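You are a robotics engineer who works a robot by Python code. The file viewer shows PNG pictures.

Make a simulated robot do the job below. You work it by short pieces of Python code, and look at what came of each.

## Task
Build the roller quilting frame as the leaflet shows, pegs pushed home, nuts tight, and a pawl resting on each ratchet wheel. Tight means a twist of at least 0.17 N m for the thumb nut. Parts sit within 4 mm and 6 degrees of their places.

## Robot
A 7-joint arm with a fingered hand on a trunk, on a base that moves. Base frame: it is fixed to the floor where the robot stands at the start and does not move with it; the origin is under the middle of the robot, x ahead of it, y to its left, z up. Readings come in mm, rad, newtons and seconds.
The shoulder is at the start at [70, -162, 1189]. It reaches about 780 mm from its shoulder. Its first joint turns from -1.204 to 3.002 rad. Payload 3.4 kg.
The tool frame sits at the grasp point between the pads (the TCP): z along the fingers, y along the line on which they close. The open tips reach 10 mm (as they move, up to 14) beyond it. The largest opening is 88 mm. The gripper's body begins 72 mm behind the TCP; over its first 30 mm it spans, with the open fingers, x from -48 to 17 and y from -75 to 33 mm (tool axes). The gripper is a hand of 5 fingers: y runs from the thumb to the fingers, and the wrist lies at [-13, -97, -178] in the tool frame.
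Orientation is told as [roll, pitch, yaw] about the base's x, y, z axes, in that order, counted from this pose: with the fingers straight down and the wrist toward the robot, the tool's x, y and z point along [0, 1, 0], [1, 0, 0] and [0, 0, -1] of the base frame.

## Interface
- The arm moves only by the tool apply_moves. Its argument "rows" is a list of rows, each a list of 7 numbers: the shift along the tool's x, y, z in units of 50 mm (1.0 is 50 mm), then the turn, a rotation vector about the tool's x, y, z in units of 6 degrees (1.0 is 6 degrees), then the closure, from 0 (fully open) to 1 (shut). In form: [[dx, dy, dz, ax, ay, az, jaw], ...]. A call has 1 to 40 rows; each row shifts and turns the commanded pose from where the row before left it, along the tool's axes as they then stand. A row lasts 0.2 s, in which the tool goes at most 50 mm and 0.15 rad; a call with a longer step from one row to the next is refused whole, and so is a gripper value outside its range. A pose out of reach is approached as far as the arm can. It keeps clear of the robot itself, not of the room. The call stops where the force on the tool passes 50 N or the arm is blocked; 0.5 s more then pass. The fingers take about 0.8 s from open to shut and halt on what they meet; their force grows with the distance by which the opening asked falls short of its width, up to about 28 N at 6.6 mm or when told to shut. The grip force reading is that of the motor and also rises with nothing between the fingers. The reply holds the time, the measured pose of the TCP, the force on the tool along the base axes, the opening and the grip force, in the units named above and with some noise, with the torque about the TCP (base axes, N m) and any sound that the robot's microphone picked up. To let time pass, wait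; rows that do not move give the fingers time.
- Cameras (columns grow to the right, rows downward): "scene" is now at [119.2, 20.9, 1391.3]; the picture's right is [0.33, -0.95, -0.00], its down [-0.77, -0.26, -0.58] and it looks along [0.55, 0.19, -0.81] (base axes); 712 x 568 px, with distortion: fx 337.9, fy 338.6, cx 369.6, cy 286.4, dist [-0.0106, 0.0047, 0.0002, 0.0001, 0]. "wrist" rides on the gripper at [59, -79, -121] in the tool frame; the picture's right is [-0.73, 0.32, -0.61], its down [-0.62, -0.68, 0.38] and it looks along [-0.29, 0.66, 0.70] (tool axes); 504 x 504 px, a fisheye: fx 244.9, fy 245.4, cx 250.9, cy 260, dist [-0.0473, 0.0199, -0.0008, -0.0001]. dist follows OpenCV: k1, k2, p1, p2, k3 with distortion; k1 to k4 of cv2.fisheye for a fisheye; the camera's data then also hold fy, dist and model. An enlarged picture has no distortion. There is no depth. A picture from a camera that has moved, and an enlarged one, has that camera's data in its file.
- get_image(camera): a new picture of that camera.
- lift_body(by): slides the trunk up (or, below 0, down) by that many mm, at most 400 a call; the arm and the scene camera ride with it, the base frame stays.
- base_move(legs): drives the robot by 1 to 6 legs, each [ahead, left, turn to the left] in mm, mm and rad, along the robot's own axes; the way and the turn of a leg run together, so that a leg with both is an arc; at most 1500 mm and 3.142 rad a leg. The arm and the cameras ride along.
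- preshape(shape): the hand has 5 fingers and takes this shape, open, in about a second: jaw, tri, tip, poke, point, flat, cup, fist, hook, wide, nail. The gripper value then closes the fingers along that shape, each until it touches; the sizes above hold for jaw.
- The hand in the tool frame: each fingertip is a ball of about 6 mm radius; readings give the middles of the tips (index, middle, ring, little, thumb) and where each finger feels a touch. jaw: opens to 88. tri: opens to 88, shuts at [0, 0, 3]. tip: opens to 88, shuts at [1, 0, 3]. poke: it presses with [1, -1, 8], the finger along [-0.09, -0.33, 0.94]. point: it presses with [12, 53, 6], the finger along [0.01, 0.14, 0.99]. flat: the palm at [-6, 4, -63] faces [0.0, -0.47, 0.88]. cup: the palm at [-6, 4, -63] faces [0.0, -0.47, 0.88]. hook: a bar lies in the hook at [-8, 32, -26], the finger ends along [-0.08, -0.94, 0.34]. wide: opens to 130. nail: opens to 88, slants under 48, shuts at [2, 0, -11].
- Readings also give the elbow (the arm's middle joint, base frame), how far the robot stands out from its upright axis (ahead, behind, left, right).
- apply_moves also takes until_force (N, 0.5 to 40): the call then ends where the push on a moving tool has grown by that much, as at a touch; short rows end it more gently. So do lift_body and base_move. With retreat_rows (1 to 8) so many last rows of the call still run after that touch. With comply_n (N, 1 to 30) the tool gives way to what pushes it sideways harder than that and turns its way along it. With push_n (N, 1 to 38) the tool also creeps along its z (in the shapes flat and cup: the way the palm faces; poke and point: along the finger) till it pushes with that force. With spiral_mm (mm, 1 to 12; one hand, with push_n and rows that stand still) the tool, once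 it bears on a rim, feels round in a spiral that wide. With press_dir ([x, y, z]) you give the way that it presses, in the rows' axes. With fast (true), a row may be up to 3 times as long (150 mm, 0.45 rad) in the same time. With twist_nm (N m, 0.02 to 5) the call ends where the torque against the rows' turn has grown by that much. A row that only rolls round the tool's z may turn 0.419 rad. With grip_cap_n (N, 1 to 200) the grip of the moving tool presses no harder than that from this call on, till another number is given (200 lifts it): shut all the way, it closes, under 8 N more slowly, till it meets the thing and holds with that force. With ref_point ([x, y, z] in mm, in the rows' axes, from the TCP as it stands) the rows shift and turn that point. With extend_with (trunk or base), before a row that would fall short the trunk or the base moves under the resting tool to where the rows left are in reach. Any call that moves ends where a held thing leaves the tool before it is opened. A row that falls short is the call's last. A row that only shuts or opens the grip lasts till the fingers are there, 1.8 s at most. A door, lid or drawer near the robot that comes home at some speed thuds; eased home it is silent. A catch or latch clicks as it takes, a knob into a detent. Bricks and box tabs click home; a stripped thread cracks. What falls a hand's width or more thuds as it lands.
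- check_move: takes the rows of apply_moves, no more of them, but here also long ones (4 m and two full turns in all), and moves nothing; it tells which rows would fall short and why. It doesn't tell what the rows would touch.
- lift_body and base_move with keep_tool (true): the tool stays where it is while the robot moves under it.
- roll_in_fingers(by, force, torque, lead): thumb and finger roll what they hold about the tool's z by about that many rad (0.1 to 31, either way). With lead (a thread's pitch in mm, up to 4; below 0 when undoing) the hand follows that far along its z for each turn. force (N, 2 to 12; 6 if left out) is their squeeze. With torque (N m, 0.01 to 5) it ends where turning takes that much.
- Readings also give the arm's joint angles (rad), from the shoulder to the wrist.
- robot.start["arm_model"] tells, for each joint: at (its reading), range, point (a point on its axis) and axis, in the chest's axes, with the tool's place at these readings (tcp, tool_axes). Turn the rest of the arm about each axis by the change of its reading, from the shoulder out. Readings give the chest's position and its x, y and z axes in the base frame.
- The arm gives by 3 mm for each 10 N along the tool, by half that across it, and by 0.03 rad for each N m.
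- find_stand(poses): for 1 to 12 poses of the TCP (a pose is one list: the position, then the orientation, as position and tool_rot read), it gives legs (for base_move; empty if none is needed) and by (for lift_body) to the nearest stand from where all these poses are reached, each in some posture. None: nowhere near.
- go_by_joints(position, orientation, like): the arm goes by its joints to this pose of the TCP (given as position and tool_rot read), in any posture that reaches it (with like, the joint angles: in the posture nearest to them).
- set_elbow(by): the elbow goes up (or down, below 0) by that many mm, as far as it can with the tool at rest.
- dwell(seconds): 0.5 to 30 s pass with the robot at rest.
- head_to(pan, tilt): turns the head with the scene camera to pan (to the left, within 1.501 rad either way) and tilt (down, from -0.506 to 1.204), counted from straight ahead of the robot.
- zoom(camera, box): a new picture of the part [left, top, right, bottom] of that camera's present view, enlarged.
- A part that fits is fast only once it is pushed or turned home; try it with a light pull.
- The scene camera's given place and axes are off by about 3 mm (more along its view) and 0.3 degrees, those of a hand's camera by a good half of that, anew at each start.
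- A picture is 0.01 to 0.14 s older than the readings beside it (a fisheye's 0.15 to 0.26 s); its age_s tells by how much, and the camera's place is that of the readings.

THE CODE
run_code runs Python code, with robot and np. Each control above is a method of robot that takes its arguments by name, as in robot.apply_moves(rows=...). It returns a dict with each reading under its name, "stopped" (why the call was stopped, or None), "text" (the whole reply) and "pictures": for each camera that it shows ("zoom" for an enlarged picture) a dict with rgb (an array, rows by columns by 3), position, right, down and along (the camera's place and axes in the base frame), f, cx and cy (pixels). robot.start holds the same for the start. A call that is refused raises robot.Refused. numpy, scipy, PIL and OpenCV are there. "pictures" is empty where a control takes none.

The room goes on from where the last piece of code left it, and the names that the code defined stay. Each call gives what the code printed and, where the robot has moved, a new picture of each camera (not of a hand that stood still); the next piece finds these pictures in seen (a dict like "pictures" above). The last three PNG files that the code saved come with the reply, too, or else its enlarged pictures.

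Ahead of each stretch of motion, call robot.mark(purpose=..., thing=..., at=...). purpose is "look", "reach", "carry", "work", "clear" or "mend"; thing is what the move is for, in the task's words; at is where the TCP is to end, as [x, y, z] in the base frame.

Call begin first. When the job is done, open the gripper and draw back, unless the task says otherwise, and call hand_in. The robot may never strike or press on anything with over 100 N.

Request:
begin()

```text
The code runs in /workdir/runs/start0.
time: 0.0
position: [463.3, -304.9, 1138.2]
tool_rot: [0.0, -0.002, 0.001]
wrist_force: [-0.3, 0.5, -0.3]
wrist_torque: [-0.02, -0.01, -0.01]
width: 87.5
grip_force: 0.0
shape: jaw
fingertips: [[5.5, 49.1, 1.7], [-9.8, 50.3, 3.1], [-23.3, 50.2, -0.2], [-35.4, 46.7, -15.5], [0.9, -49.8, 1.4]]
joint angles: [-0.157, 2.197, 0.182, 2.005, 1.737, -0.766, 0.681]
elbow: [126.5, -407.9, 1364.2]
trunk travel left (down, up): [-675.0, 265.0]
robot x, y, heading: [-1.2, 2.4, -0.006]
stands out: [527.0, 261.0, 261.0, 488.0]
chest position: [1.4, -3.4, 1188.8]
chest axes: [[1.0, 0.0, -0.0002], [0.0, 1.0, 0.0021], [0.0002, -0.0021, 1.0]]
head pan, tilt: [0.332, 0.948]
at 0 s; pictures: scene, wrist
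```

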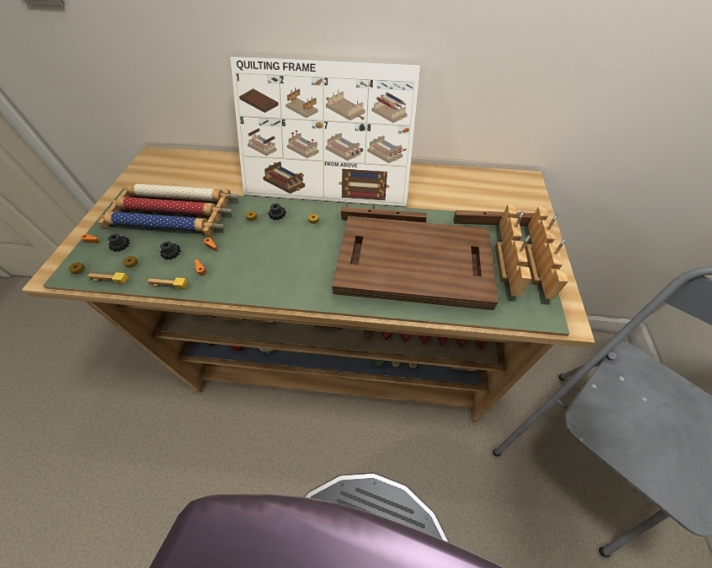

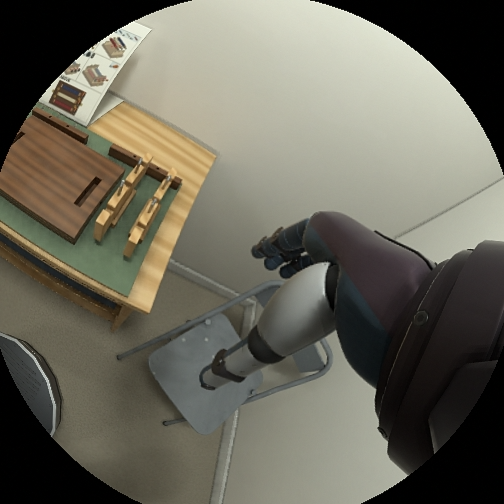

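```python
import os
print(os.getcwd())
print({k:(v if k!='pictures' else list(v.keys())) for k,v in robot.start.items() if k!='text'})
from PIL import Image
def Z(box,name,cam='scene'):
    r=robot.zoom(camera=cam,box=box)
    p=r['pictures']['zoom']
    Image.fromarray(p['rgb']).save(name+'.png')
    return p
zs={}
zs['leaf']=Z([225,50,425,210],'leaf')
print({k:v for k,v in zs['leaf'].items() if k!='rgb'}, zs['leaf']['rgb'].shape)
zs['left']=Z([55,170,255,310],'left')
zs['right']=Z([320,180,590,330],'right')
```

```text
/workdir/runs/start0
{'stopped': None, 'time': 0.0, 'position': [463.3, -304.9, 1138.2], 'tool_rot': [0.0, -0.002, 0.001], 'wrist_force': [-0.3, 0.5, -0.3], 'wrist_torque': [-0.02, -0.01, -0.01], 'width': 87.5, 'grip_force': 0.0, 'shape': 'jaw', 'fingertips': [[5.5, 49.1, 1.7], [-9.8, 50.3, 3.1], [-23.3, 50.2, -0.2], [-35.4, 46.7, -15.5], [0.9, -49.8, 1.4]], 'joint angles': [-0.157, 2.197, 0.182, 2.005, 1.737, -0.766, 0.681], 'elbow': [126.5, -407.9, 1364.2], 'trunk travel left (down, up)': [-675.0, 265.0], 'robot x, y, heading': [-1.2, 2.4, -0.006], 'stands out': [527.0, 261.0, 261.0, 488.0], 'chest position': [1.4, -3.4, 1188.8], 'chest axes': [[1.0, 0.0, -0.0002], [0.0, 1.0, 0.0021], [0.0002, -0.0021, 1.0]], 'head pan, tilt': [0.332, 0.948], 'pictures': ['scene', 'wrist'], 'arm_model': {'at': [-0.15638, 2.19702, 0.18134, 2.00503, 1.73643, -0.76637, 0.68138], 'range': [[-1.15192, 2.96706], [-0.40143, 2.56563], [-2.56563, 2.56563], [0.03491, 2.51327], [-2.86234, 2.86234], [-1.41372, 1.41372], [-3.00197, 3.00197]], 'point': [[69.7, -92.6, 0.2], [69.7, -159.2, 0.4], [78.2, -234.2, 54.2], [126.2, -406.1, 179.5], [212.7, -389.3, 173.3], [366.0, -311.9, 128.5], [399.1, -312.0, 84.6]], 'axis': [[0.0, -1.0, 0.0021], [-0.9878, 0.0003, 0.1555], [0.0911, -0.809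, 0.5807], [-0.0542, 0.5782, 0.8141], [0.8637, 0.4362, -0.2523], [0.5031, -0.7754, 0.3816], [0.602, -0.0024, -0.7985]], 'slides': [False, False, False, False, False, False, False], 'tcp': [462.9, -299.8, -49.3], 'tool_axes': [[-0.0002, 1.0, -0.0031], [1.0, 0.0002, 0.0003], [0.0003, -0.0031, -1.0]]}}
{'position': array([ 119.2,   20.9, 1391.3]), 'right': array([ 0.3262, -0.9453, -0.002 ]), 'down': array([-0.7679, -0.2638, -0.5838]), 'along': array([ 0.5513,  0.192 , -0.8119]), 'f': 1196.5, 'cx': 514.9, 'cy': 840.4, 'age_s': 0.046} (571, 712, 3)
at 0 s; pictures: leaf.png, left.png, right.png
```

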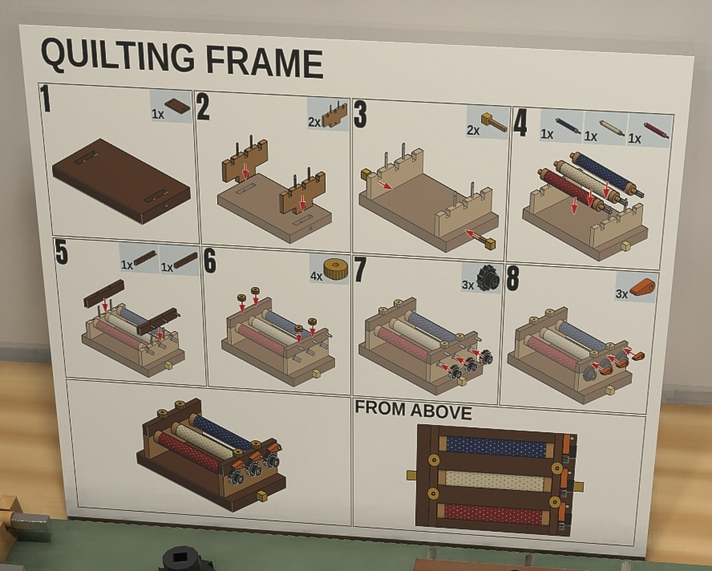

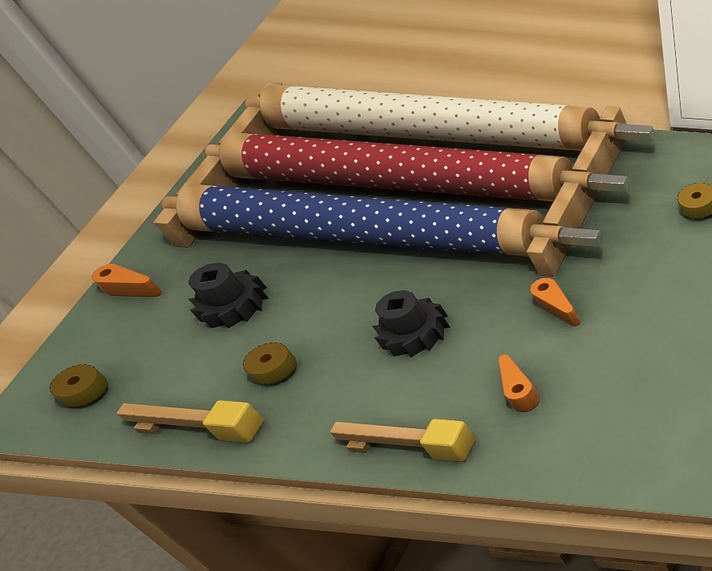

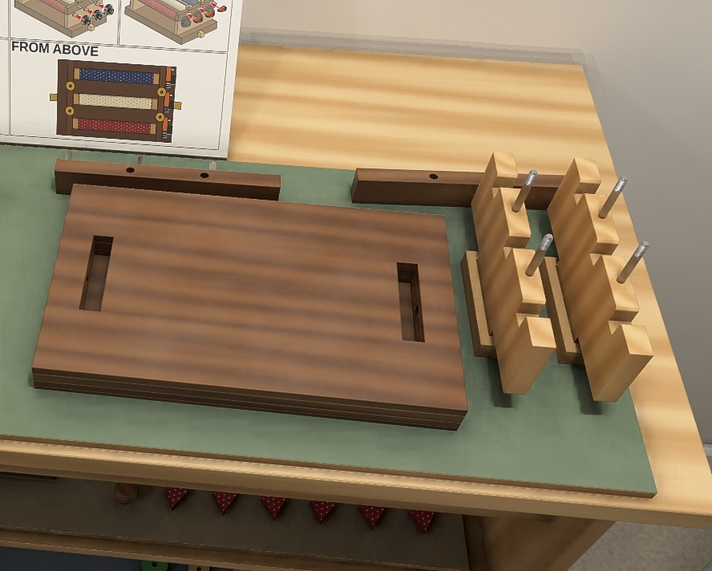

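```python
zs['l1']=Z([232,68,332,122],'l1')
zs['l2']=Z([320,72,420,126],'l2')
zs['l3']=Z([232,112,332,166],'l3')
```

```text
at 0 s; pictures: l1.png, l2.png, l3.png
```

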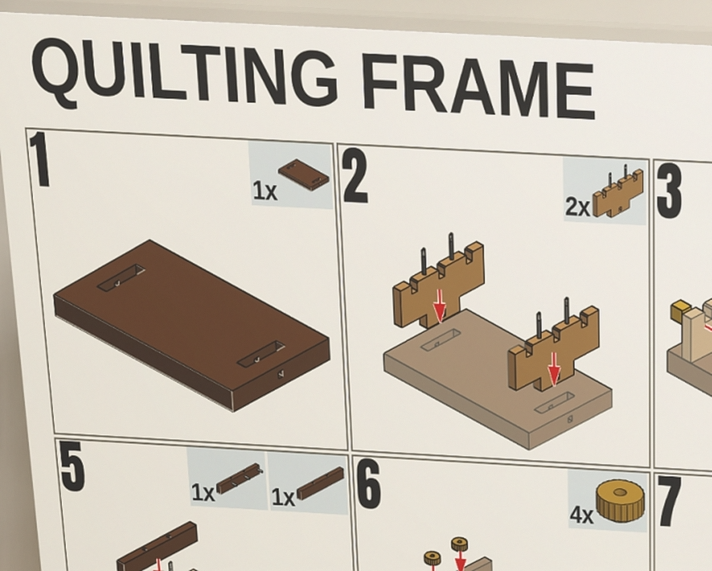

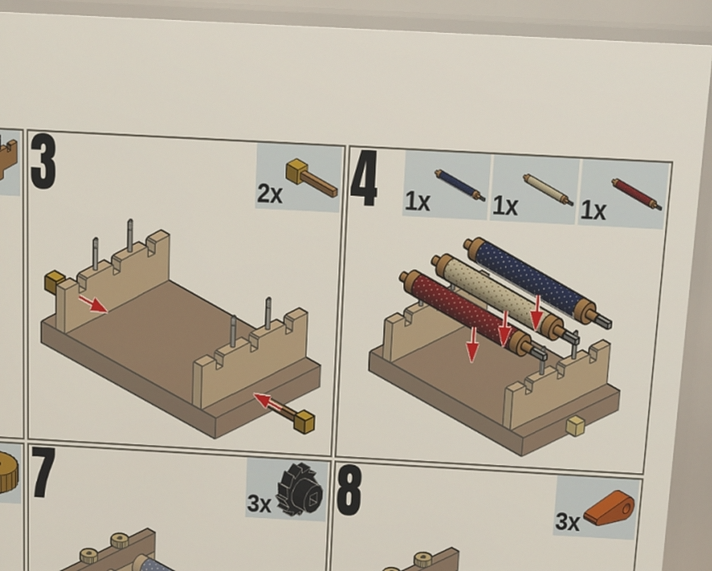

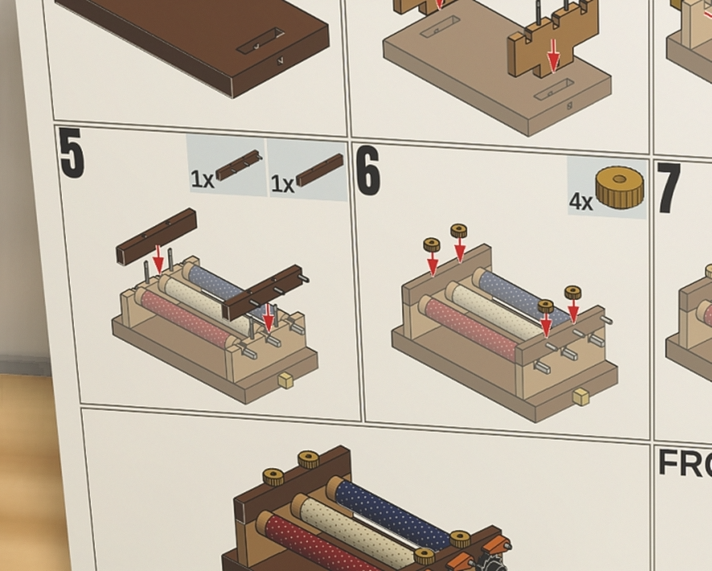

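```python
zs['l4']=Z([320,116,420,170],'l4')
zs['l5']=Z([250,153,320,203],'l5')
zs['l6']=Z([325,158,400,208],'l6')
```

```text
at 0 s; pictures: l4.png, l5.png, l6.png
```

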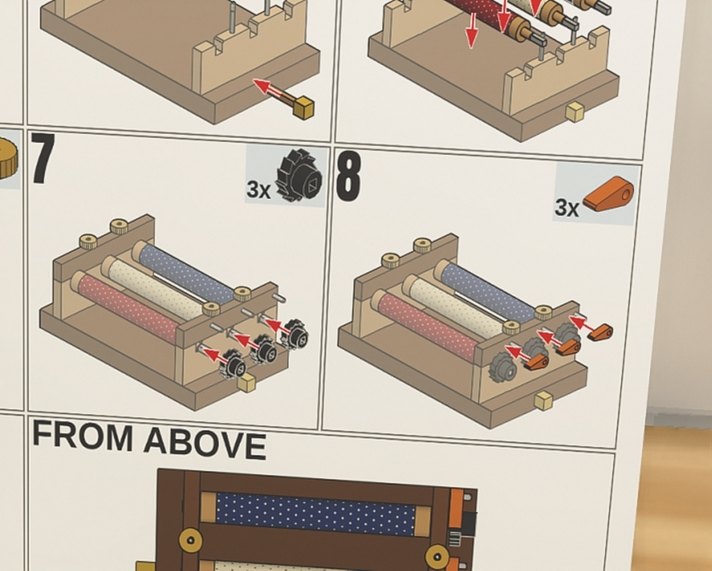

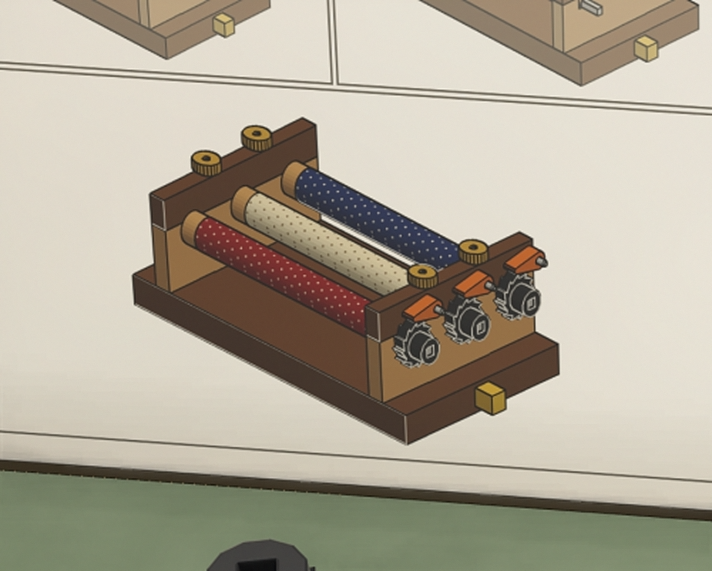

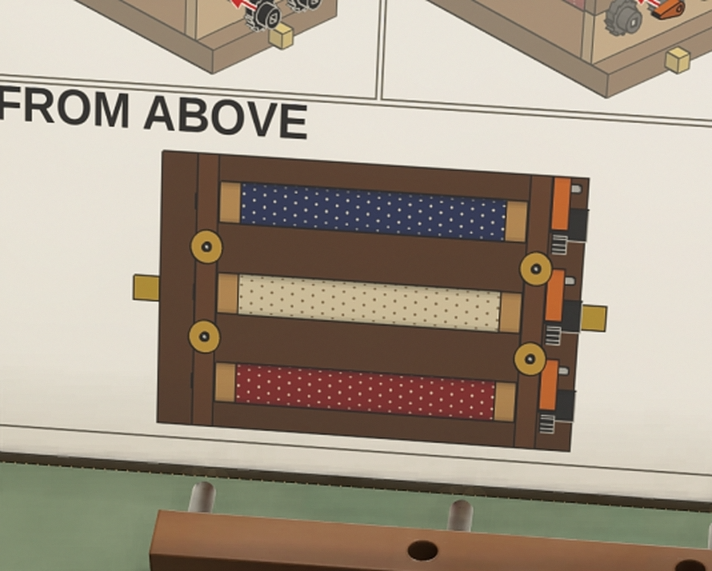

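```python
zs['r1']=Z([480,195,590,305],'r1')
zs['r2']=Z([325,195,445,295],'r2')
zs['r3']=Z([430,220,530,320],'r3')
for k in ['r1','r2','r3']: print(k,{a:b for a,b in zs[k].items() if a!='rgb'},zs[k]['rgb'].shape)
print({a:b for a,b in robot.start['pictures']['wrist'].items() if a!='rgb'})
print({a:b for a,b in robot.start['pictures']['scene'].items() if a!='rgb'})
```

```text
r1 {'position': array([ 119.2,   20.9, 1391.3]), 'right': array([ 0.3262, -0.9453, -0.002 ]), 'down': array([-0.7679, -0.2638, -0.5838]), 'along': array([ 0.5513,  0.192 , -0.8119]), 'f': 1751.1, 'cx': -504.0, 'cy': 474.6, 'age_s': 0.046} (571, 712, 3)
r2 {'position': array([ 119.2,   20.9, 1391.3]), 'right': array([ 0.3262, -0.9453, -0.002 ]), 'down': array([-0.7679, -0.2638, -0.5838]), 'along': array([ 0.5513,  0.192 , -0.8119]), 'f': 1930.1, 'cx': 267.9, 'cy': 521.6, 'age_s': 0.046} (571, 712, 3)
r3 {'position': array([ 119.2,   20.9, 1391.3]), 'right': array([ 0.3262, -0.9453, -0.002 ]), 'down': array([-0.7679, -0.2638, -0.5838]), 'along': array([ 0.5513,  0.192 , -0.8119]), 'f': 1928.5, 'cx': -275.4, 'cy': 379.1, 'age_s': 0.046} (571, 712, 3)
{'position': array([ 384.2, -245.7, 1258.6]), 'right': array([ 0.3243, -0.7267,  0.6055]), 'down': array([-0.6815, -0.6235, -0.3832]), 'along': array([ 0.656 , -0.2884, -0.6975]), 'f': 244.9, 'cx': 250.9, 'cy': 260.0, 'fy': 245.4, 'dist': array([-0.0473,  0.0199, -0.0008, -0.0001]), 'model': 'fisheye', 'age_s': 0.22}
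{'position': array([ 119.2,   20.9, 1391.3]), 'right': array([ 0.3262, -0.9453, -0.002 ]), 'down': array([-0.7679, -0.2638, -0.5838]), 'along': array([ 0.5513,  0.192 , -0.8119]), 'f': 337.9, 'cx': 369.6, 'cy': 286.4, 'fy': 338.6, 'dist': array([-0.0106,  0.0047,  0.0002,  0.0001,  0.    ]), 'model': 'radial', 'age_s': 0.046}
at 0 s; pictures: r1.png, r2.png, r3.png
```

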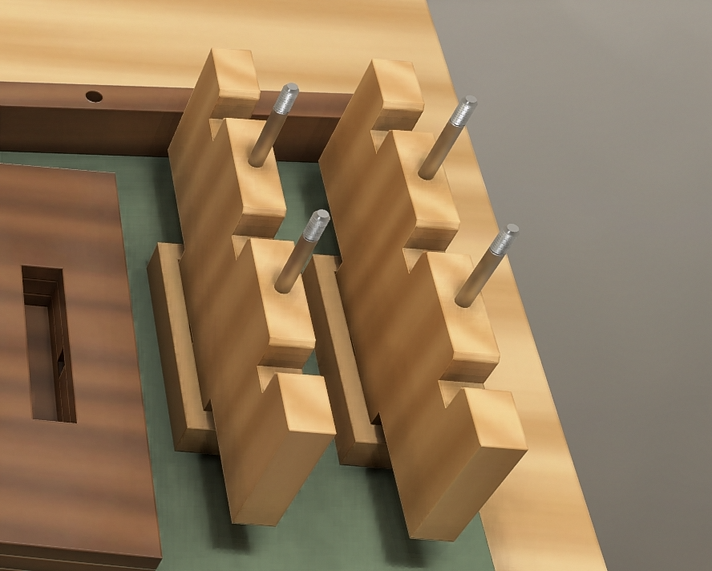

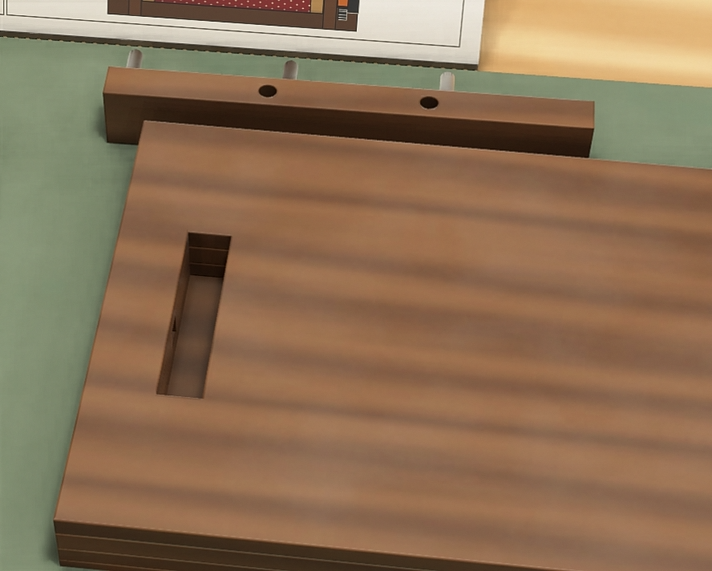

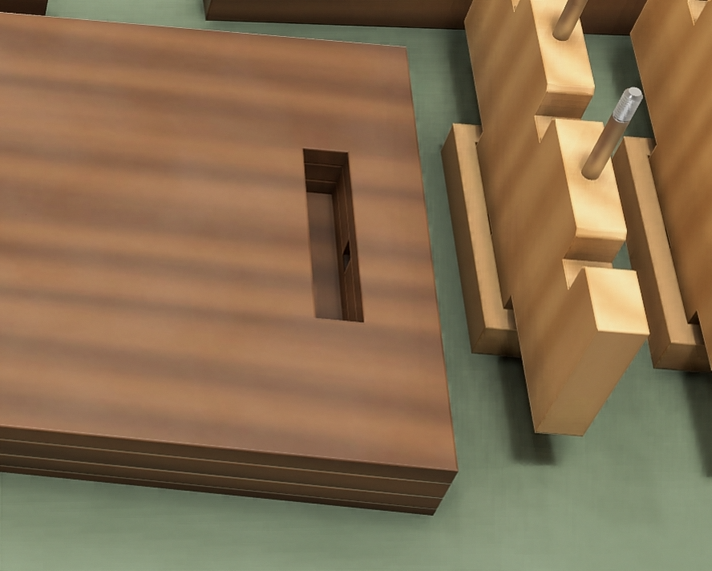

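```python
zs['w1']=Z([60,130,200,270],'w1','wrist')
zs['s1']=Z([60,220,160,300],'s1')
zs['s2']=Z([140,215,240,295],'s2')
for k in ['w1']: print(k,{a:b for a,b in zs[k].items() if a!='rgb'},zs[k]['rgb'].shape)
```

```text
w1 {'position': array([ 384.2, -245.7, 1258.6]), 'right': array([ 0.3243, -0.7267,  0.6055]), 'down': array([-0.6815, -0.6235, -0.3832]), 'along': array([ 0.656 , -0.2884, -0.6975]), 'f': 507.3, 'cx': 611.2, 'cy': 446.0, 'age_s': 0.22} (504, 504, 3)
at 0 s; pictures: w1.png, s1.png, s2.png
```

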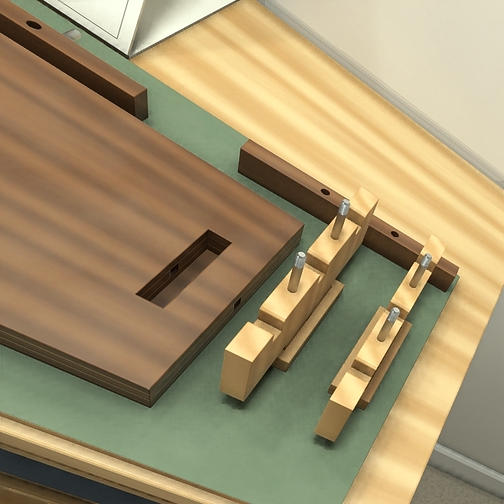

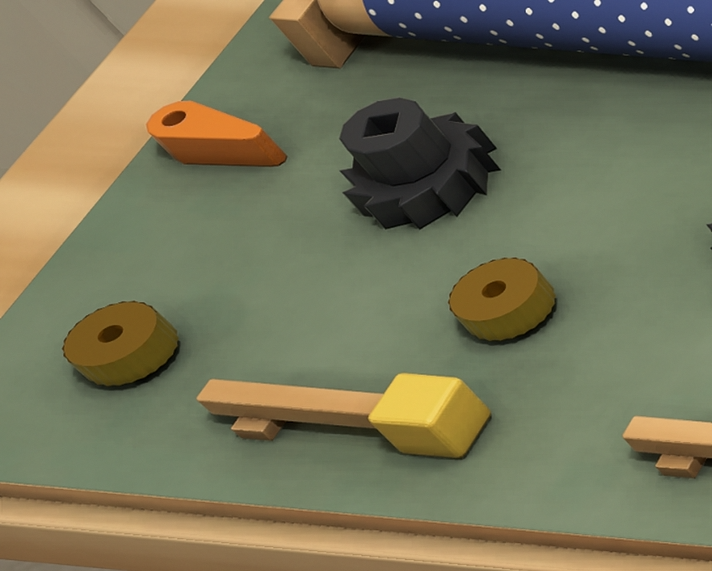

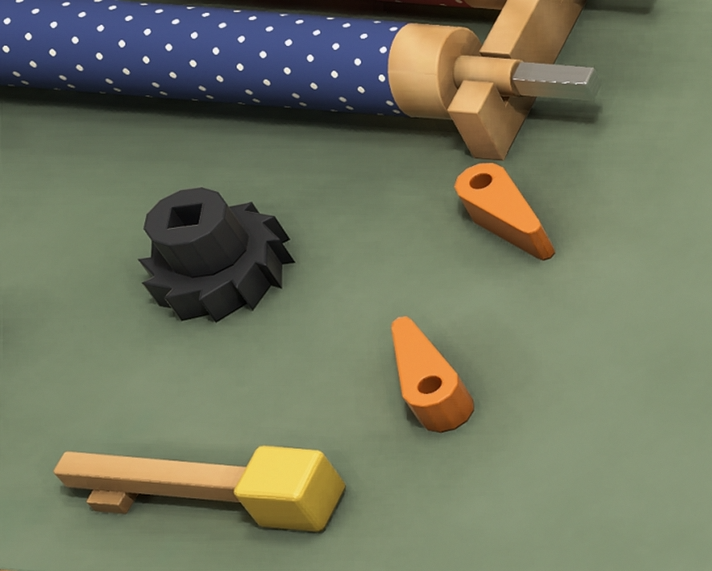

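```python
zs['s3']=Z([235,185,335,240],'s3')
zs['s4']=Z([175,178,250,240],'s4')
zs['s5']=Z([90,178,165,240],'s5')
```

```text
at 0 s; pictures: s3.png, s4.png, s5.png
```

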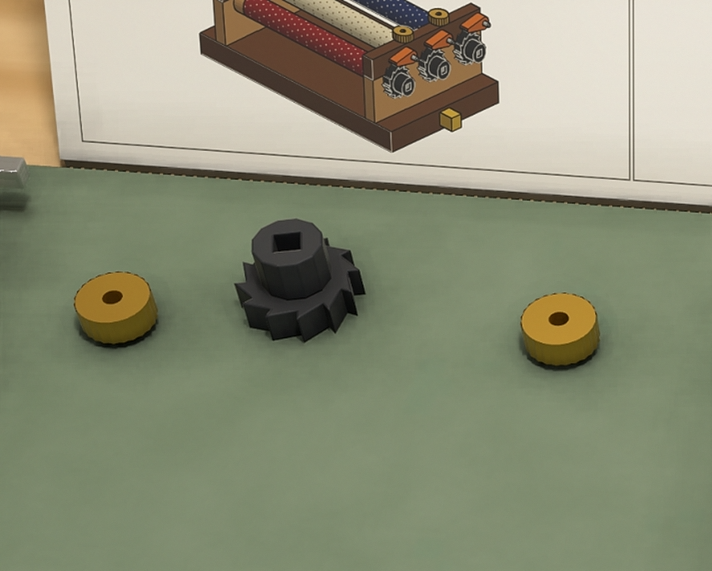

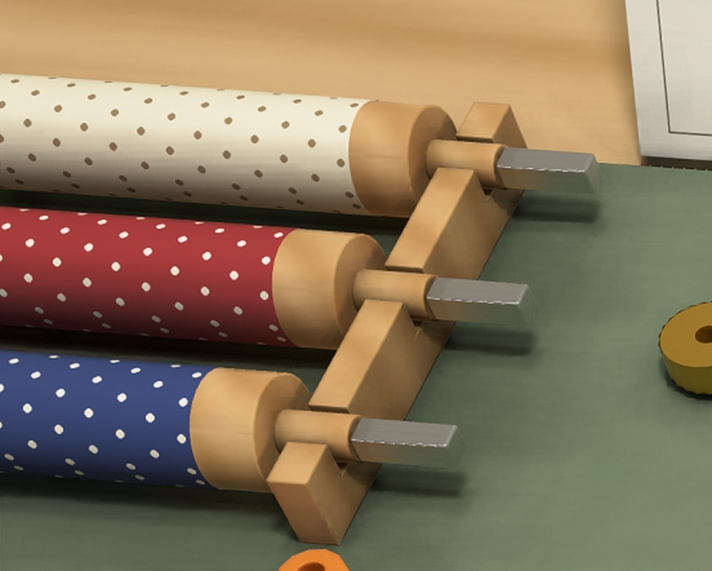

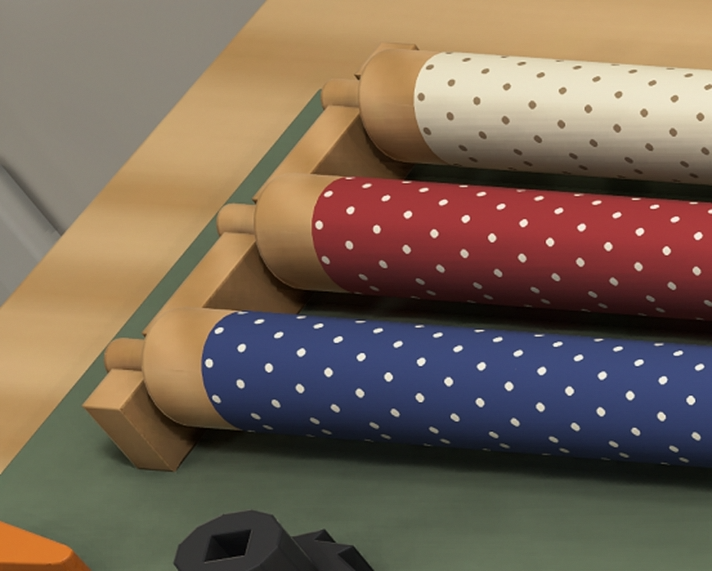

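```python
lib = r'''
import numpy as np, cv2
from PIL import Image, ImageDraw
from scipy.spatial.transform import Rotation as Rot
from scipy.optimize import least_squares
np.set_printoptions(precision=2,suppress=True,linewidth=160)
A=lambda *a: np.array(a[0] if len(a)==1 else a,float)
def unit(v):
    v=np.array(v,float); return v/np.linalg.norm(v)
def camR(c):
    R=np.array([c['right'],c['down'],c['along']],float).T
    U,S,V=np.linalg.svd(R); return U@V
def proj(c,P):
    P=np.array(P,float); sh=P.shape; P=P.reshape(-1,3)
    q=(P-np.array(c['position']))@camR(c)
    fx=c['f']; fy=c.get('fy',fx); m=c.get('model')
    if m=='fisheye':
        r=np.hypot(q[:,0],q[:,1]); th=np.arctan2(r,q[:,2]); k=c['dist']
        td=th*(1+k[0]*th**2+k[1]*th**4+k[2]*th**6+k[3]*th**8)
        x=q[:,0]/np.maximum(r,1e-9)*td; y=q[:,1]/np.maximum(r,1e-9)*td
    else:
        x=q[:,0]/q[:,2]; y=q[:,1]/q[:,2]
        if m=='radial':
            k1,k2,p1,p2,k3=c['dist']; r2=x*x+y*y; s=1+k1*r2+k2*r2**2+k3*r2**3
            x,y=x*s+2*p1*x*y+p2*(r2+2*x*x), y*s+p1*(r2+2*y*y)+2*p2*x*y
    return np.stack([fx*x+c['cx'],fy*y+c['cy']],1).reshape(sh[:-1]+(2,))
def ray(c,uv):
    fx=c['f']; fy=c.get('fy',fx); m=c.get('model')
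    x=(uv[0]-c['cx'])/fx; y=(uv[1]-c['cy'])/fy
    if m=='fisheye':
        td=np.hypot(x,y); th=td; k=c['dist']
        for i in range(20): th=td/(1+k[0]*th**2+k[1]*th**4+k[2]*th**6+k[3]*th**8)
        d=np.array([x/td*np.sin(th),y/td*np.sin(th),np.cos(th)])
    else:
        if m=='radial':
            k1,k2,p1,p2,k3=c['dist']; x0,y0=x,y
            for i in range(10):
                r2=x*x+y*y; s=1+k1*r2+k2*r2**2+k3*r2**3
                x,y=(x0-2*p1*x*y-p2*(r2+2*x*x))/s,(y0-p1*(r2+2*y*y)-2*p2*x*y)/s
        d=np.array([x,y,1.])
    return unit(camR(c)@d)
def onz(c,uv,z):
    d=ray(c,uv); o=np.array(c['position']); return o+d*(z-o[2])/d[2]
def onplane(c,uv,p,n):
    d=ray(c,uv); o=np.array(c['position']); n=np.array(n,float); return o+d*((np.array(p)-o)@n)/(d@n)
def tri(*obs):
    M=np.zeros((3,3)); b=np.zeros(3)
    for c,uv in obs:
        d=ray(c,uv); Pm=np.eye(3)-np.outer(d,d); M+=Pm; b+=Pm@np.array(c['position'])
    P=np.linalg.solve(M,b)
    e=[round(float(np.linalg.norm(np.cross(P-np.array(c['position']),ray(c,uv)))),2) for c,uv in obs]
    return P,e
R0=np.array([[0,1,0],[1,0,0],[0,0,-1.]]).T
def rpy2R(r): return Rot.from_euler('xyz',r).as_matrix()@R0
def R2rpy(R): return Rot.from_matrix(R@R0.T).as_euler('xyz')
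def Rz(a): return Rot.from_rotvec([0,0,a]).as_matrix()
def Rx(a): return Rot.from_rotvec([a,0,0]).as_matrix()
def Ry(a): return Rot.from_rotvec([0,a,0]).as_matrix()
def Rax(ax,a): return Rot.from_rotvec(unit(ax)*a).as_matrix()
rad=np.radians; deg=np.degrees
def crop(c,box,name,s=4,lines=None,pts=None,grid=True,gamma=1.0):
    im=c['rgb']
    if gamma!=1: im=(255*(im/255.)**gamma).astype(np.uint8)
    l,t,r,b=[int(v) for v in box]
    I=Image.fromarray(im).crop((l,t,r,b)).resize((int((r-l)*s),int((b-t)*s)),Image.BICUBIC)
    D=ImageDraw.Draw(I)
    f=lambda uv:((uv[0]-l+.5)*s-.5,(uv[1]-t+.5)*s-.5)
    if grid:
        st=10 if s>=4 else (20 if s>=2 else 50)
        for u in range((l//st+1)*st,r,st):
            x=f((u,0))[0]; D.line([(x,0),(x,8)],fill=(255,255,0)); D.text((x+2,8),str(u),fill=(255,255,0))
        for v in range((t//st+1)*st,b,st):
            y=f((0,v))[1]; D.line([(0,y),(8,y)],fill=(255,255,0)); D.text((10,y-5),str(v),fill=(255,255,0))
    for L in (lines or []):
        col=(0,255,255)
        if isinstance(L,tuple): L,col=L
        L=np.array(L,float); Q=np.concatenate([np.linspace(L[i],L[i+1],6) for i in range(len(L)-1)])
        D.line([f(p) for p in proj(c,Q)],fill=col,width=1)
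    for p in (pts if pts is not None else []):
        x,y=f(proj(c,p) if len(p)==3 else p); D.line([(x-4,y),(x+4,y)],fill=(255,0,255)); D.line([(x,y-4),(x,y+4)],fill=(255,0,255))
    I.save(name+'.png'); return I
'''
open('lib.py','w').write(lib); exec(lib)
r1,r2,r3,w1=zs['r1'],zs['r2'],zs['r3'],zs['w1']
for n,a,b in [('mFL',(r3,(303,149)),(211,230)),('mFR',(r3,(348,152)),(232,242)),('mNR',(r3,(364,322)),(165,308)),('mNL',(r3,(315,318)),(136,294)),
 ('bNR',(r3,(457,471)),(149,391)),('bNRb',(r3,(433,515)),(152,407)),('bFR',(r3,(407,47)),(303,226)),
 ('Af',(r1,(291,87)),(346,202)),('An',(r1,(321,214)),(301,255)),('Bf',(r1,(470,100)),(427,257)),('Bn',(r1,(513,228)),(394,311))]:
    print(n,tri(a,(w1,b)))
zs['w2']=Z([85,150,155,220],'w2','wrist')
zs['w3']=Z([115,165,185,235],'w3','wrist')
zs['w4']=Z([60,175,130,245],'w4','wrist')
```

```text
mFL (array([663.54, -22.75, 847.06]), [1.23, 1.23])
mFR (array([665.25, -38.87, 849.41]), [1.28, 1.28])
mNR (array([586.24, -56.44, 847.96]), [0.81, 0.81])
mNL (array([581.87, -39.7 , 848.52]), [0.76, 0.76])
bNR (array([532.22, -95.36, 847.49]), [0.16, 0.16])
bNRb (array([533.51, -95.32, 819.04]), [0.7, 0.7])
bFR (array([727.55, -52.98, 849.25]), [0.11, 0.11])
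Af (array([693.89, -96.77, 941.12]), [1.38, 1.38])
An (array([ 628.87, -111.83,  940.84]), [0.93, 0.93])
Bf (array([ 708.2 , -160.81,  940.56]), [0.91, 0.91])
Bn (array([ 642.71, -175.98,  941.34]), [0.62, 0.62])
at 0 s; pictures: w2.png, w3.png, w4.png
```

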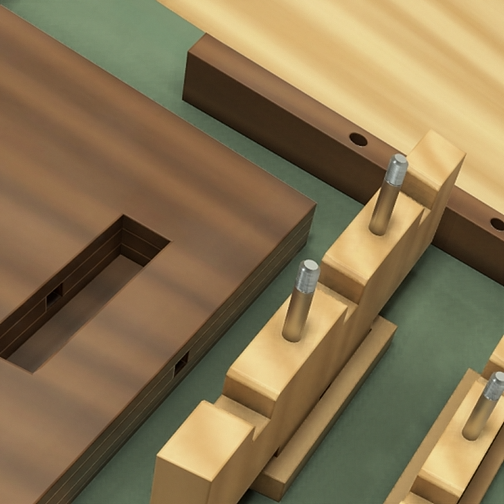

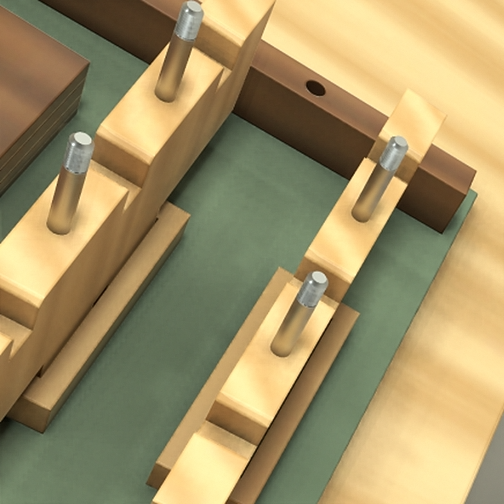

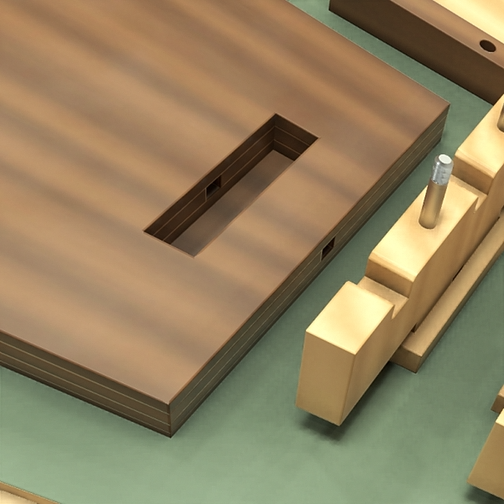

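```python
R_=zs['right']
print('board')
for n,c,uv in [('FL',r2,(144,121)),('NL',r2,(55,519)),('FR',r3,(407,47)),('NR',r3,(457,471)),
  ('mL FL',r2,(188,233)),('mL FR',r2,(231,236)),('mL NR',r2,(204,398)),('mL NL',r2,(157,393)),
  ('mR FL',r3,(303,149)),('mR FR',r3,(348,152)),('mR NR',r3,(364,322)),('mR NL',r3,(315,318))]:
    print(n,onz(c,uv,848))
o=(onz(r2,(144,121),848)+onz(r2,(55,519),848)+onz(r3,(407,47),848)+onz(r3,(457,471),848))/4
ev=unit(onz(r2,(144,121),848)+onz(r2,(55,519),848)-onz(r3,(407,47),848)-onz(r3,(457,471),848)); eu=A(ev[1],-ev[0],0)
print(o,eu,ev,deg(np.arctan2(eu[1],eu[0])))
def B(P): P=A(P); return A((P-o)@eu,(P-o)@ev,P[2])
for n,c,uv in [('FL',r2,(144,121)),('NL',r2,(55,519)),('FR',r3,(407,47)),('NR',r3,(457,471)),
  ('mL FL',r2,(188,233)),('mL FR',r2,(231,236)),('mL NR',r2,(204,398)),('mL NL',r2,(157,393)),
  ('mR FL',r3,(303,149)),('mR FR',r3,(348,152)),('mR NR',r3,(364,322)),('mR NL',r3,(315,318))]:
    print(n,B(onz(c,uv,848)))
w2,w3,w4=zs['w2'],zs['w3'],zs['w4']
for n,a,b in [('A top NL',(r1,(287,431)),(w4,(306,332))),('A top NR',(r1,(335,434)),(w4,(354,355))),('A bot NL',(r1,(232,523)),(w4,(297,406))),('A bot NR',(r1,(275,526)),(w4,(340,427))),
  ('A stud n base',(r1,(283,286)),(w2,(294,333))),('A stud f base',(r1,(257,160)),(w2,(378,229))),('A FL',(r1,(212,48)),(w2,(431,130))),('A FR',(r1,(251,50)),(w2,(465,155))),
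  ('A n tip',(r1,(321,214)),(w2,(309,266))),('A f tip',(r1,(291,87)),(w2,(399,158))),
  ('rail2 hole',(r1,(94,96)),(w2,(358,139))),('stand NL',(r1,(175,450)),None)]:
    if b is None: print(n,B(onz(*a,820))); continue
    P,e=tri(a,b); print(n,B(P),e)
s1,s2,s3,s4,s5=[zs['s%d'%i] for i in range(1,6)]
for n,c,uv,z in [('nut1',s1,(111,333),833),('nut2',s1,(494,289),833),('nut3',s3,(112,297),833),('nut4',s3,(558,319),833),
   ('wheel1',s1,(381,125),848),('wheel2',s2,(184,215),848),('wheel3',s3,(287,241),848),('pawl1',s1,(174,118),834),('pawl2',s2,(481,181),834),('pawl3',s2,(429,384),834),
   ('peg1 head',s1,(416,397),840),('peg2 head',s2,(279,473),840),('peg1 tip',s1,(204,390),834),('peg2 tip',s2,(61,463),834),
   ('blue tip',s4,(455,440),850),('red tip',s4,(526,298),850),('cream tip',s4,(596,168),850),('blue l',s5,(112,355),850),('rail1 h1',r2,(268,91),848),('rail1 h2',r2,(429,102),848)]:
    P=onz(c,uv,z); print(n,P,B(P))
```

```text
board
FL [661.81 262.74 848.  ]
NL [465.16 219.63 848.  ]
FR [728.79 -53.17 848.  ]
NR [532.   -95.19 848.  ]
mL FL [608.57 223.78 848.  ]
mL FR [612.48 207.43 848.  ]
mL NR [532.87 189.38 848.  ]
mL NL [529.52 206.39 848.  ]
mR FL [660.98 -23.03 848.  ]
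mR FR [664.97 -39.38 848.  ]
mR NR [585.25 -56.72 848.  ]
mR NL [581.41 -40.03 848.  ]
[596.94  83.5  848.  ] [0.98 0.21 0.  ] [-0.21  0.98  0.  ] 11.97954071174869
FL [100.66 161.87 848.  ]
NL [-100.66  160.51  848.  ]
FR [ 100.61 -161.06  848.  ]
NR [-100.61 -161.32  848.  ]
mL FL [ 40.49 134.81 848.  ]
mL FR [ 40.92 118.01 848.  ]
mL NR [-40.7  116.88 848.  ]
mL NL [-40.44 134.2  848.  ]
mR FL [  40.53 -117.5   848.  ]
mR FR [  41.04 -134.32  848.  ]
mR NR [ -40.54 -134.74  848.  ]
mR NL [ -40.84 -117.62  848.  ]
A top NL [ -76.8  -191.27  900.03] [0.48, 0.48]
A top NR [ -76.97 -207.29  901.03] [0.46, 0.46]
A bot NL [ -76.35 -191.67  841.86] [0.52, 0.52]
A bot NR [ -76.22 -207.73  841.76] [0.08, 0.08]
A stud n base [  -8.14 -198.36  902.06] [1.26, 1.26]
A stud f base [  57.63 -196.98  902.94] [1.15, 1.15]
A FL [ 124.98 -187.59  901.88] [1.63, 1.63]
A FR [ 124.34 -203.22  902.36] [1.17, 1.17]
A n tip [  -9.45 -197.66  940.92] [0.89, 0.89]
A f tip [  56.95 -196.19  941.73] [1.55, 1.55]
rail2 hole [ 149.92 -155.11  849.41] [1.52, 1.52]
stand NL [ -27.16 -182.26  820.  ]
nut1 [342.77 765.29 833.  ] [-107.12  719.7   833.  ]
nut2 [394.49 668.05 833.  ] [-76.72 613.84 833.  ]
nut3 [607.62 494.12 833.  ] [ 95.67 399.46 833.  ]
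nut4 [646.86 346.37 833.  ] [103.39 246.78 833.  ]
wheel1 [430.04 732.95 848.  ] [-28.47 669.95 848.  ]
wheel2 [448.53 606.46 848.  ] [-36.63 542.37 848.  ]
wheel3 [637.74 439.89 848.  ] [113.89 340.16 848.  ]
pawl1 [418.75 817.18 834.  ] [-22.02 754.69 834.  ]
pawl2 [500.03 541.38 834.  ] [  0.23 468.02 834.  ]
pawl3 [424.14 506.99 834.  ] [-81.14 450.13 834.  ]
peg1 head [350.25 651.84 840.  ] [-123.35  607.17  840.  ]
peg2 head [378.95 522.85 840.  ] [-122.05  475.03  840.  ]
peg1 tip [334.41 720.21 834.  ] [-124.65  677.33  834.  ]
peg2 tip [364.12 590.92 834.  ] [-122.43  544.69  834.  ]
blue tip [538.83 519.14 850.  ] [ 33.57 438.21 850.  ]
red tip [589.27 531.09 850.  ] [ 85.4  439.43 850.  ]
cream tip [639.49 541.62 850.  ] [136.71 439.31 850.  ]
blue l [472.59 807.85 850.  ] [ 28.7  734.38 850.  ]
rail1 h1 [695.15 220.77 848.  ] [124.56 113.9  848.  ]
rail1 h2 [710.32 156.04 848.  ] [125.97  47.42 848.  ]
at 0 s; pictures: none, as the robot has not moved
```

```python
sc0=robot.start['pictures']['scene']; wr0=robot.start['pictures']['wrist']
for n,c,uv,z in [('leaf BL',s3,(60,163),820),('leaf BR',r2,(478,68),820),('table NL',sc0,(23,291),816),('table NR',sc0,(593,342),816),('table FR',sc0,(543,170),816),('table FL',sc0,(146,145),816),
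   ('mat NR',R_,(656,492),820),('rail1 TL near',r2,(104,94),848),('rail1 TL far',r2,(108,68),848),('rail1 TR near',r2,(594,129),848),('rail1 TR far',r2,(595,102),848),('rail1 BL near',r2,(107,142),820)]:
    P=onz(c,uv,z); print(n,P,B(P))
P,e=tri((zs['leaf'],(694,56)),(wr0,(153,28))); print('leaf top right',B(P),e)
am=robot.start['arm_model']
lib2=r'''
q_at=A(am['at']); qlim=A(am['range']); jp=A(am['point']); ja=np.array([unit(a) for a in am['axis']])
T0=np.eye(4); _U,_S,_V=np.linalg.svd(A(am['tool_axes']).T); T0[:3,:3]=_U@_V; T0[:3,3]=am['tcp']
def _rod(a,t):
    K=np.array([[0,-a[2],a[1]],[a[2],0,-a[0]],[-a[1],a[0],0]]); return np.eye(3)+np.sin(t)*K+(1-np.cos(t))*K@K
def fk(q,full=False):
    R=np.eye(3); t=np.zeros(3); P=[]; Ax=[]
    for i in range(7):
        P.append(R@jp[i]+t); Ax.append(R@ja[i])
        Ri=_rod(ja[i],q[i]-q_at[i]); ti=jp[i]-Ri@jp[i]
        t=R@ti+t; R=R@Ri
    p=R@T0[:3,3]+t; Rt=R@T0[:3,:3]
    return (p,Rt,np.array(P),np.array(Ax)) if full else (p,Rt)
def ik(p,R,q0,it=80,center=0.05):
    q=A(q0).copy(); mid=qlim.mean(1); half=(qlim[:,1]-qlim[:,0])/2
    for k in range(it):
        pp,RR,P,Ax=fk(q,True)
        e=np.r_[(p-pp)/200,Rot.from_matrix(R@RR.T).as_rotvec()]
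        J=np.vstack([np.cross(Ax,pp-P).T/200,Ax.T])
        Ji=J.T@np.linalg.inv(J@J.T+1e-3*np.eye(6))
        s=(q-mid)/half
        dq=Ji@e+(np.eye(7)-np.linalg.pinv(J)@J)@(-center*s**5*4)*(k<it-10)
        dq*=min(1,0.3/max(1e-9,np.abs(dq).max()))
        q=np.clip(q+dq,qlim[:,0],qlim[:,1])
    pp,RR=fk(q)
    err=np.linalg.norm(p-pp)+200*np.linalg.norm(Rot.from_matrix(R@RR.T).as_rotvec())
    return q,err,min((q-qlim[:,0]).min(),(qlim[:,1]-q).min())
'''
open('lib2.py','w').write(lib2); exec(lib2)
# yaw sweep for a z-down tool
for chestz in [1189,1300,1400]:
  for tgt in [(450,-162),(450,0),(450,-350),(350,-162),(550,-162)]:
    out=[]
    for sgn in (1,-1):
        q=q_at.copy(); last=None
        for y in range(0,260,10):
            q,err,m=ik(A(tgt[0],tgt[1],835-chestz),Rz(rad(sgn*y))@R0,q,it=40)
            if err>2: break
            last=sgn*y
        out.append(last)
    print(chestz,tgt,out)
r=robot.get_image(camera='scene'); print({k:v for k,v in r.items() if k not in('pictures',)})
```

```text
leaf BL [675.31 560.15 820.  ] [175.59 450.   820.  ]
leaf BR [768.67 148.78 820.  ] [181.54  28.21 820.  ]
table NL [262.9  839.96 816.  ] [-169.76  809.32  816.  ]
table NR [ 524.89 -281.95  816.  ] [-146.33 -342.54  816.  ]
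table FR [1045.11 -170.76  816.  ] [ 385.64 -341.75  816.  ]
table FL [787.31 968.57 816.  ] [369.93 826.28 816.  ]
mat NR [ 526.27 -237.36  820.  ] [-135.73 -299.21  820.  ]
rail1 TL near [671.51 284.18 848.  ] [114.6  180.83 848.  ]
rail1 TL far [686.82 288.53 848.  ] [130.48 181.91 848.  ]
rail1 TR near [716.65  88.21 848.  ] [118.08 -20.24 848.  ]
rail1 TR far [732.42  91.55 848.  ] [134.19 -20.24 848.  ]
rail1 BL near [672.63 285.4  820.  ] [115.95 181.79 820.  ]
leaf top right [ 334.68   29.52 1084.9 ] [4.28, 4.28]
1189 (450, -162) [None, None]
1189 (450, 0) [None, None]
1189 (450, -350) [10, -10]
1189 (350, -162) [None, None]
1189 (550, -162) [None, None]
1300 (450, -162) [None, None]
1300 (450, 0) [None, None]
1300 (450, -350) [None, None]
1300 (350, -162) [None, None]
1300 (550, -162) [None, None]
1400 (450, -162) [None, None]
1400 (450, 0) [None, None]
1400 (450, -350) [None, None]
1400 (350, -162) [None, None]
1400 (550, -162) [None, None]
{'stopped': None, 'text': 'taken', 'taken': ''}
at 0 s; pictures: none, as the robot has not moved
```

```python
print(fk(q_at))
q,err,m=ik(A(450,-162,835-1189),R0,q_at,it=200); print(q,err,m)
q,err,m=ik(A(450,-162,835-1189),R0,q_at,it=200,center=0); print(q,err,m)
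q,err,m=ik(A(450,-162,835-1100),R0,q_at,it=200,center=0.01); print(q,err,m)
print(qlim)
t=robot.find_stand(poses=[[636,-105,885,0,0,0.21],[623,-40,885,0,0,0.21],[570,207,885,0,0,0.21],[652,-170,885,0,0,0.21]]); print(t)
```

```text
(array([ 462.9, -299.8,  -49.3]), array([[-0.,  1.,  0.],
       [ 1.,  0., -0.],
       [-0.,  0., -1.]]))
[-1.15  2.57  0.37  2.12  0.23 -0.87  2.38] 92.41706425972619 0.0
[-1.15  2.57  0.36  2.12  0.22 -0.87  2.4 ] 91.5067653470654 0.0
[-1.07  2.41  0.54  2.26  0.57 -0.9   1.97] 2.0504691507225436e-13 0.07812248614646888
[[-1.15  2.97]
 [-0.4   2.57]
 [-2.57  2.57]
 [ 0.03  2.51]
 [-2.86  2.86]
 [-1.41  1.41]
 [-3.    3.  ]]
{'stopped': None, 'text': 'legs: [[75.0, 75.0, 0.0]]\nby: 0.0', 'legs': [[75.0, 75.0, 0.0]], 'by': 0.0, 'pictures': {}}
at 0 s; pictures: scene, wrist
```

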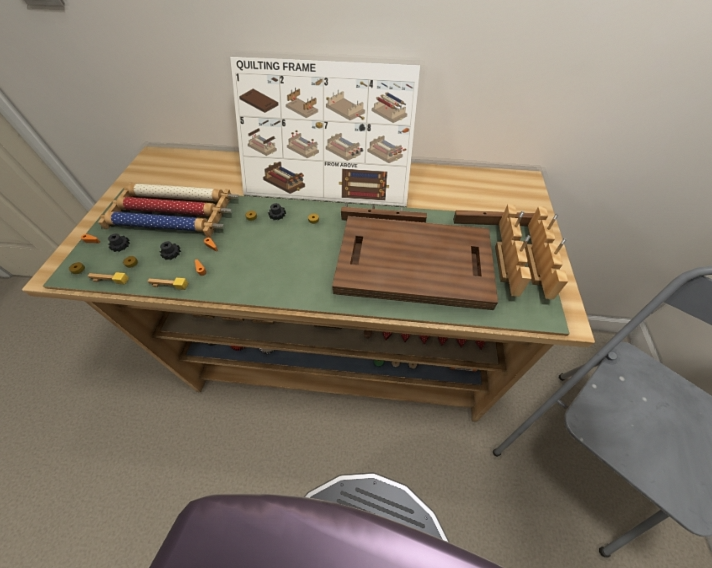

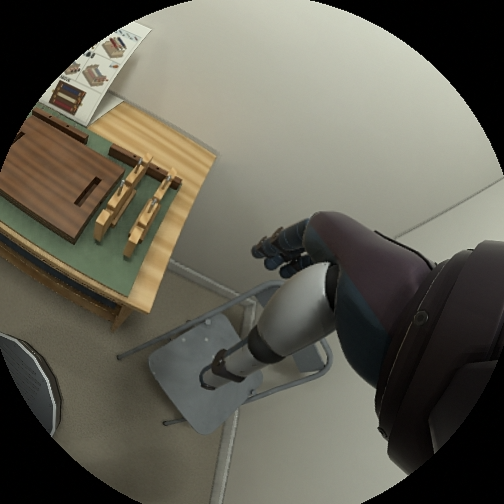

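```python
p,R,P,Ax=fk(np.zeros(7),True)
print(p);print(R);print(P);print(np.round(Ax,4))
```

```text
[  40.19 -148.17 -769.89]
[[ 0.   0.8 -0.6]
 [ 1.  -0.  -0. ]
 [-0.  -0.6 -0.8]]
[[  69.7   -92.6     0.2 ]
 [  69.69 -159.2     0.4 ]
 [  69.77 -159.38  -92.29]
 [  98.27 -159.84 -308.49]
 [  69.77 -160.   -392.1 ]
 [  69.78 -160.38 -569.58]
 [  69.81 -160.47 -624.56]]
[[ 0. -1.  0.]
 [-1. -0. -0.]
 [ 0. -0. -1.]
 [ 0. -1.  0.]
 [ 0. -0. -1.]
 [-0. -1.  0.]
 [ 0. -0. -1.]]
at 0 s; pictures: none, as the robot has not moved
```

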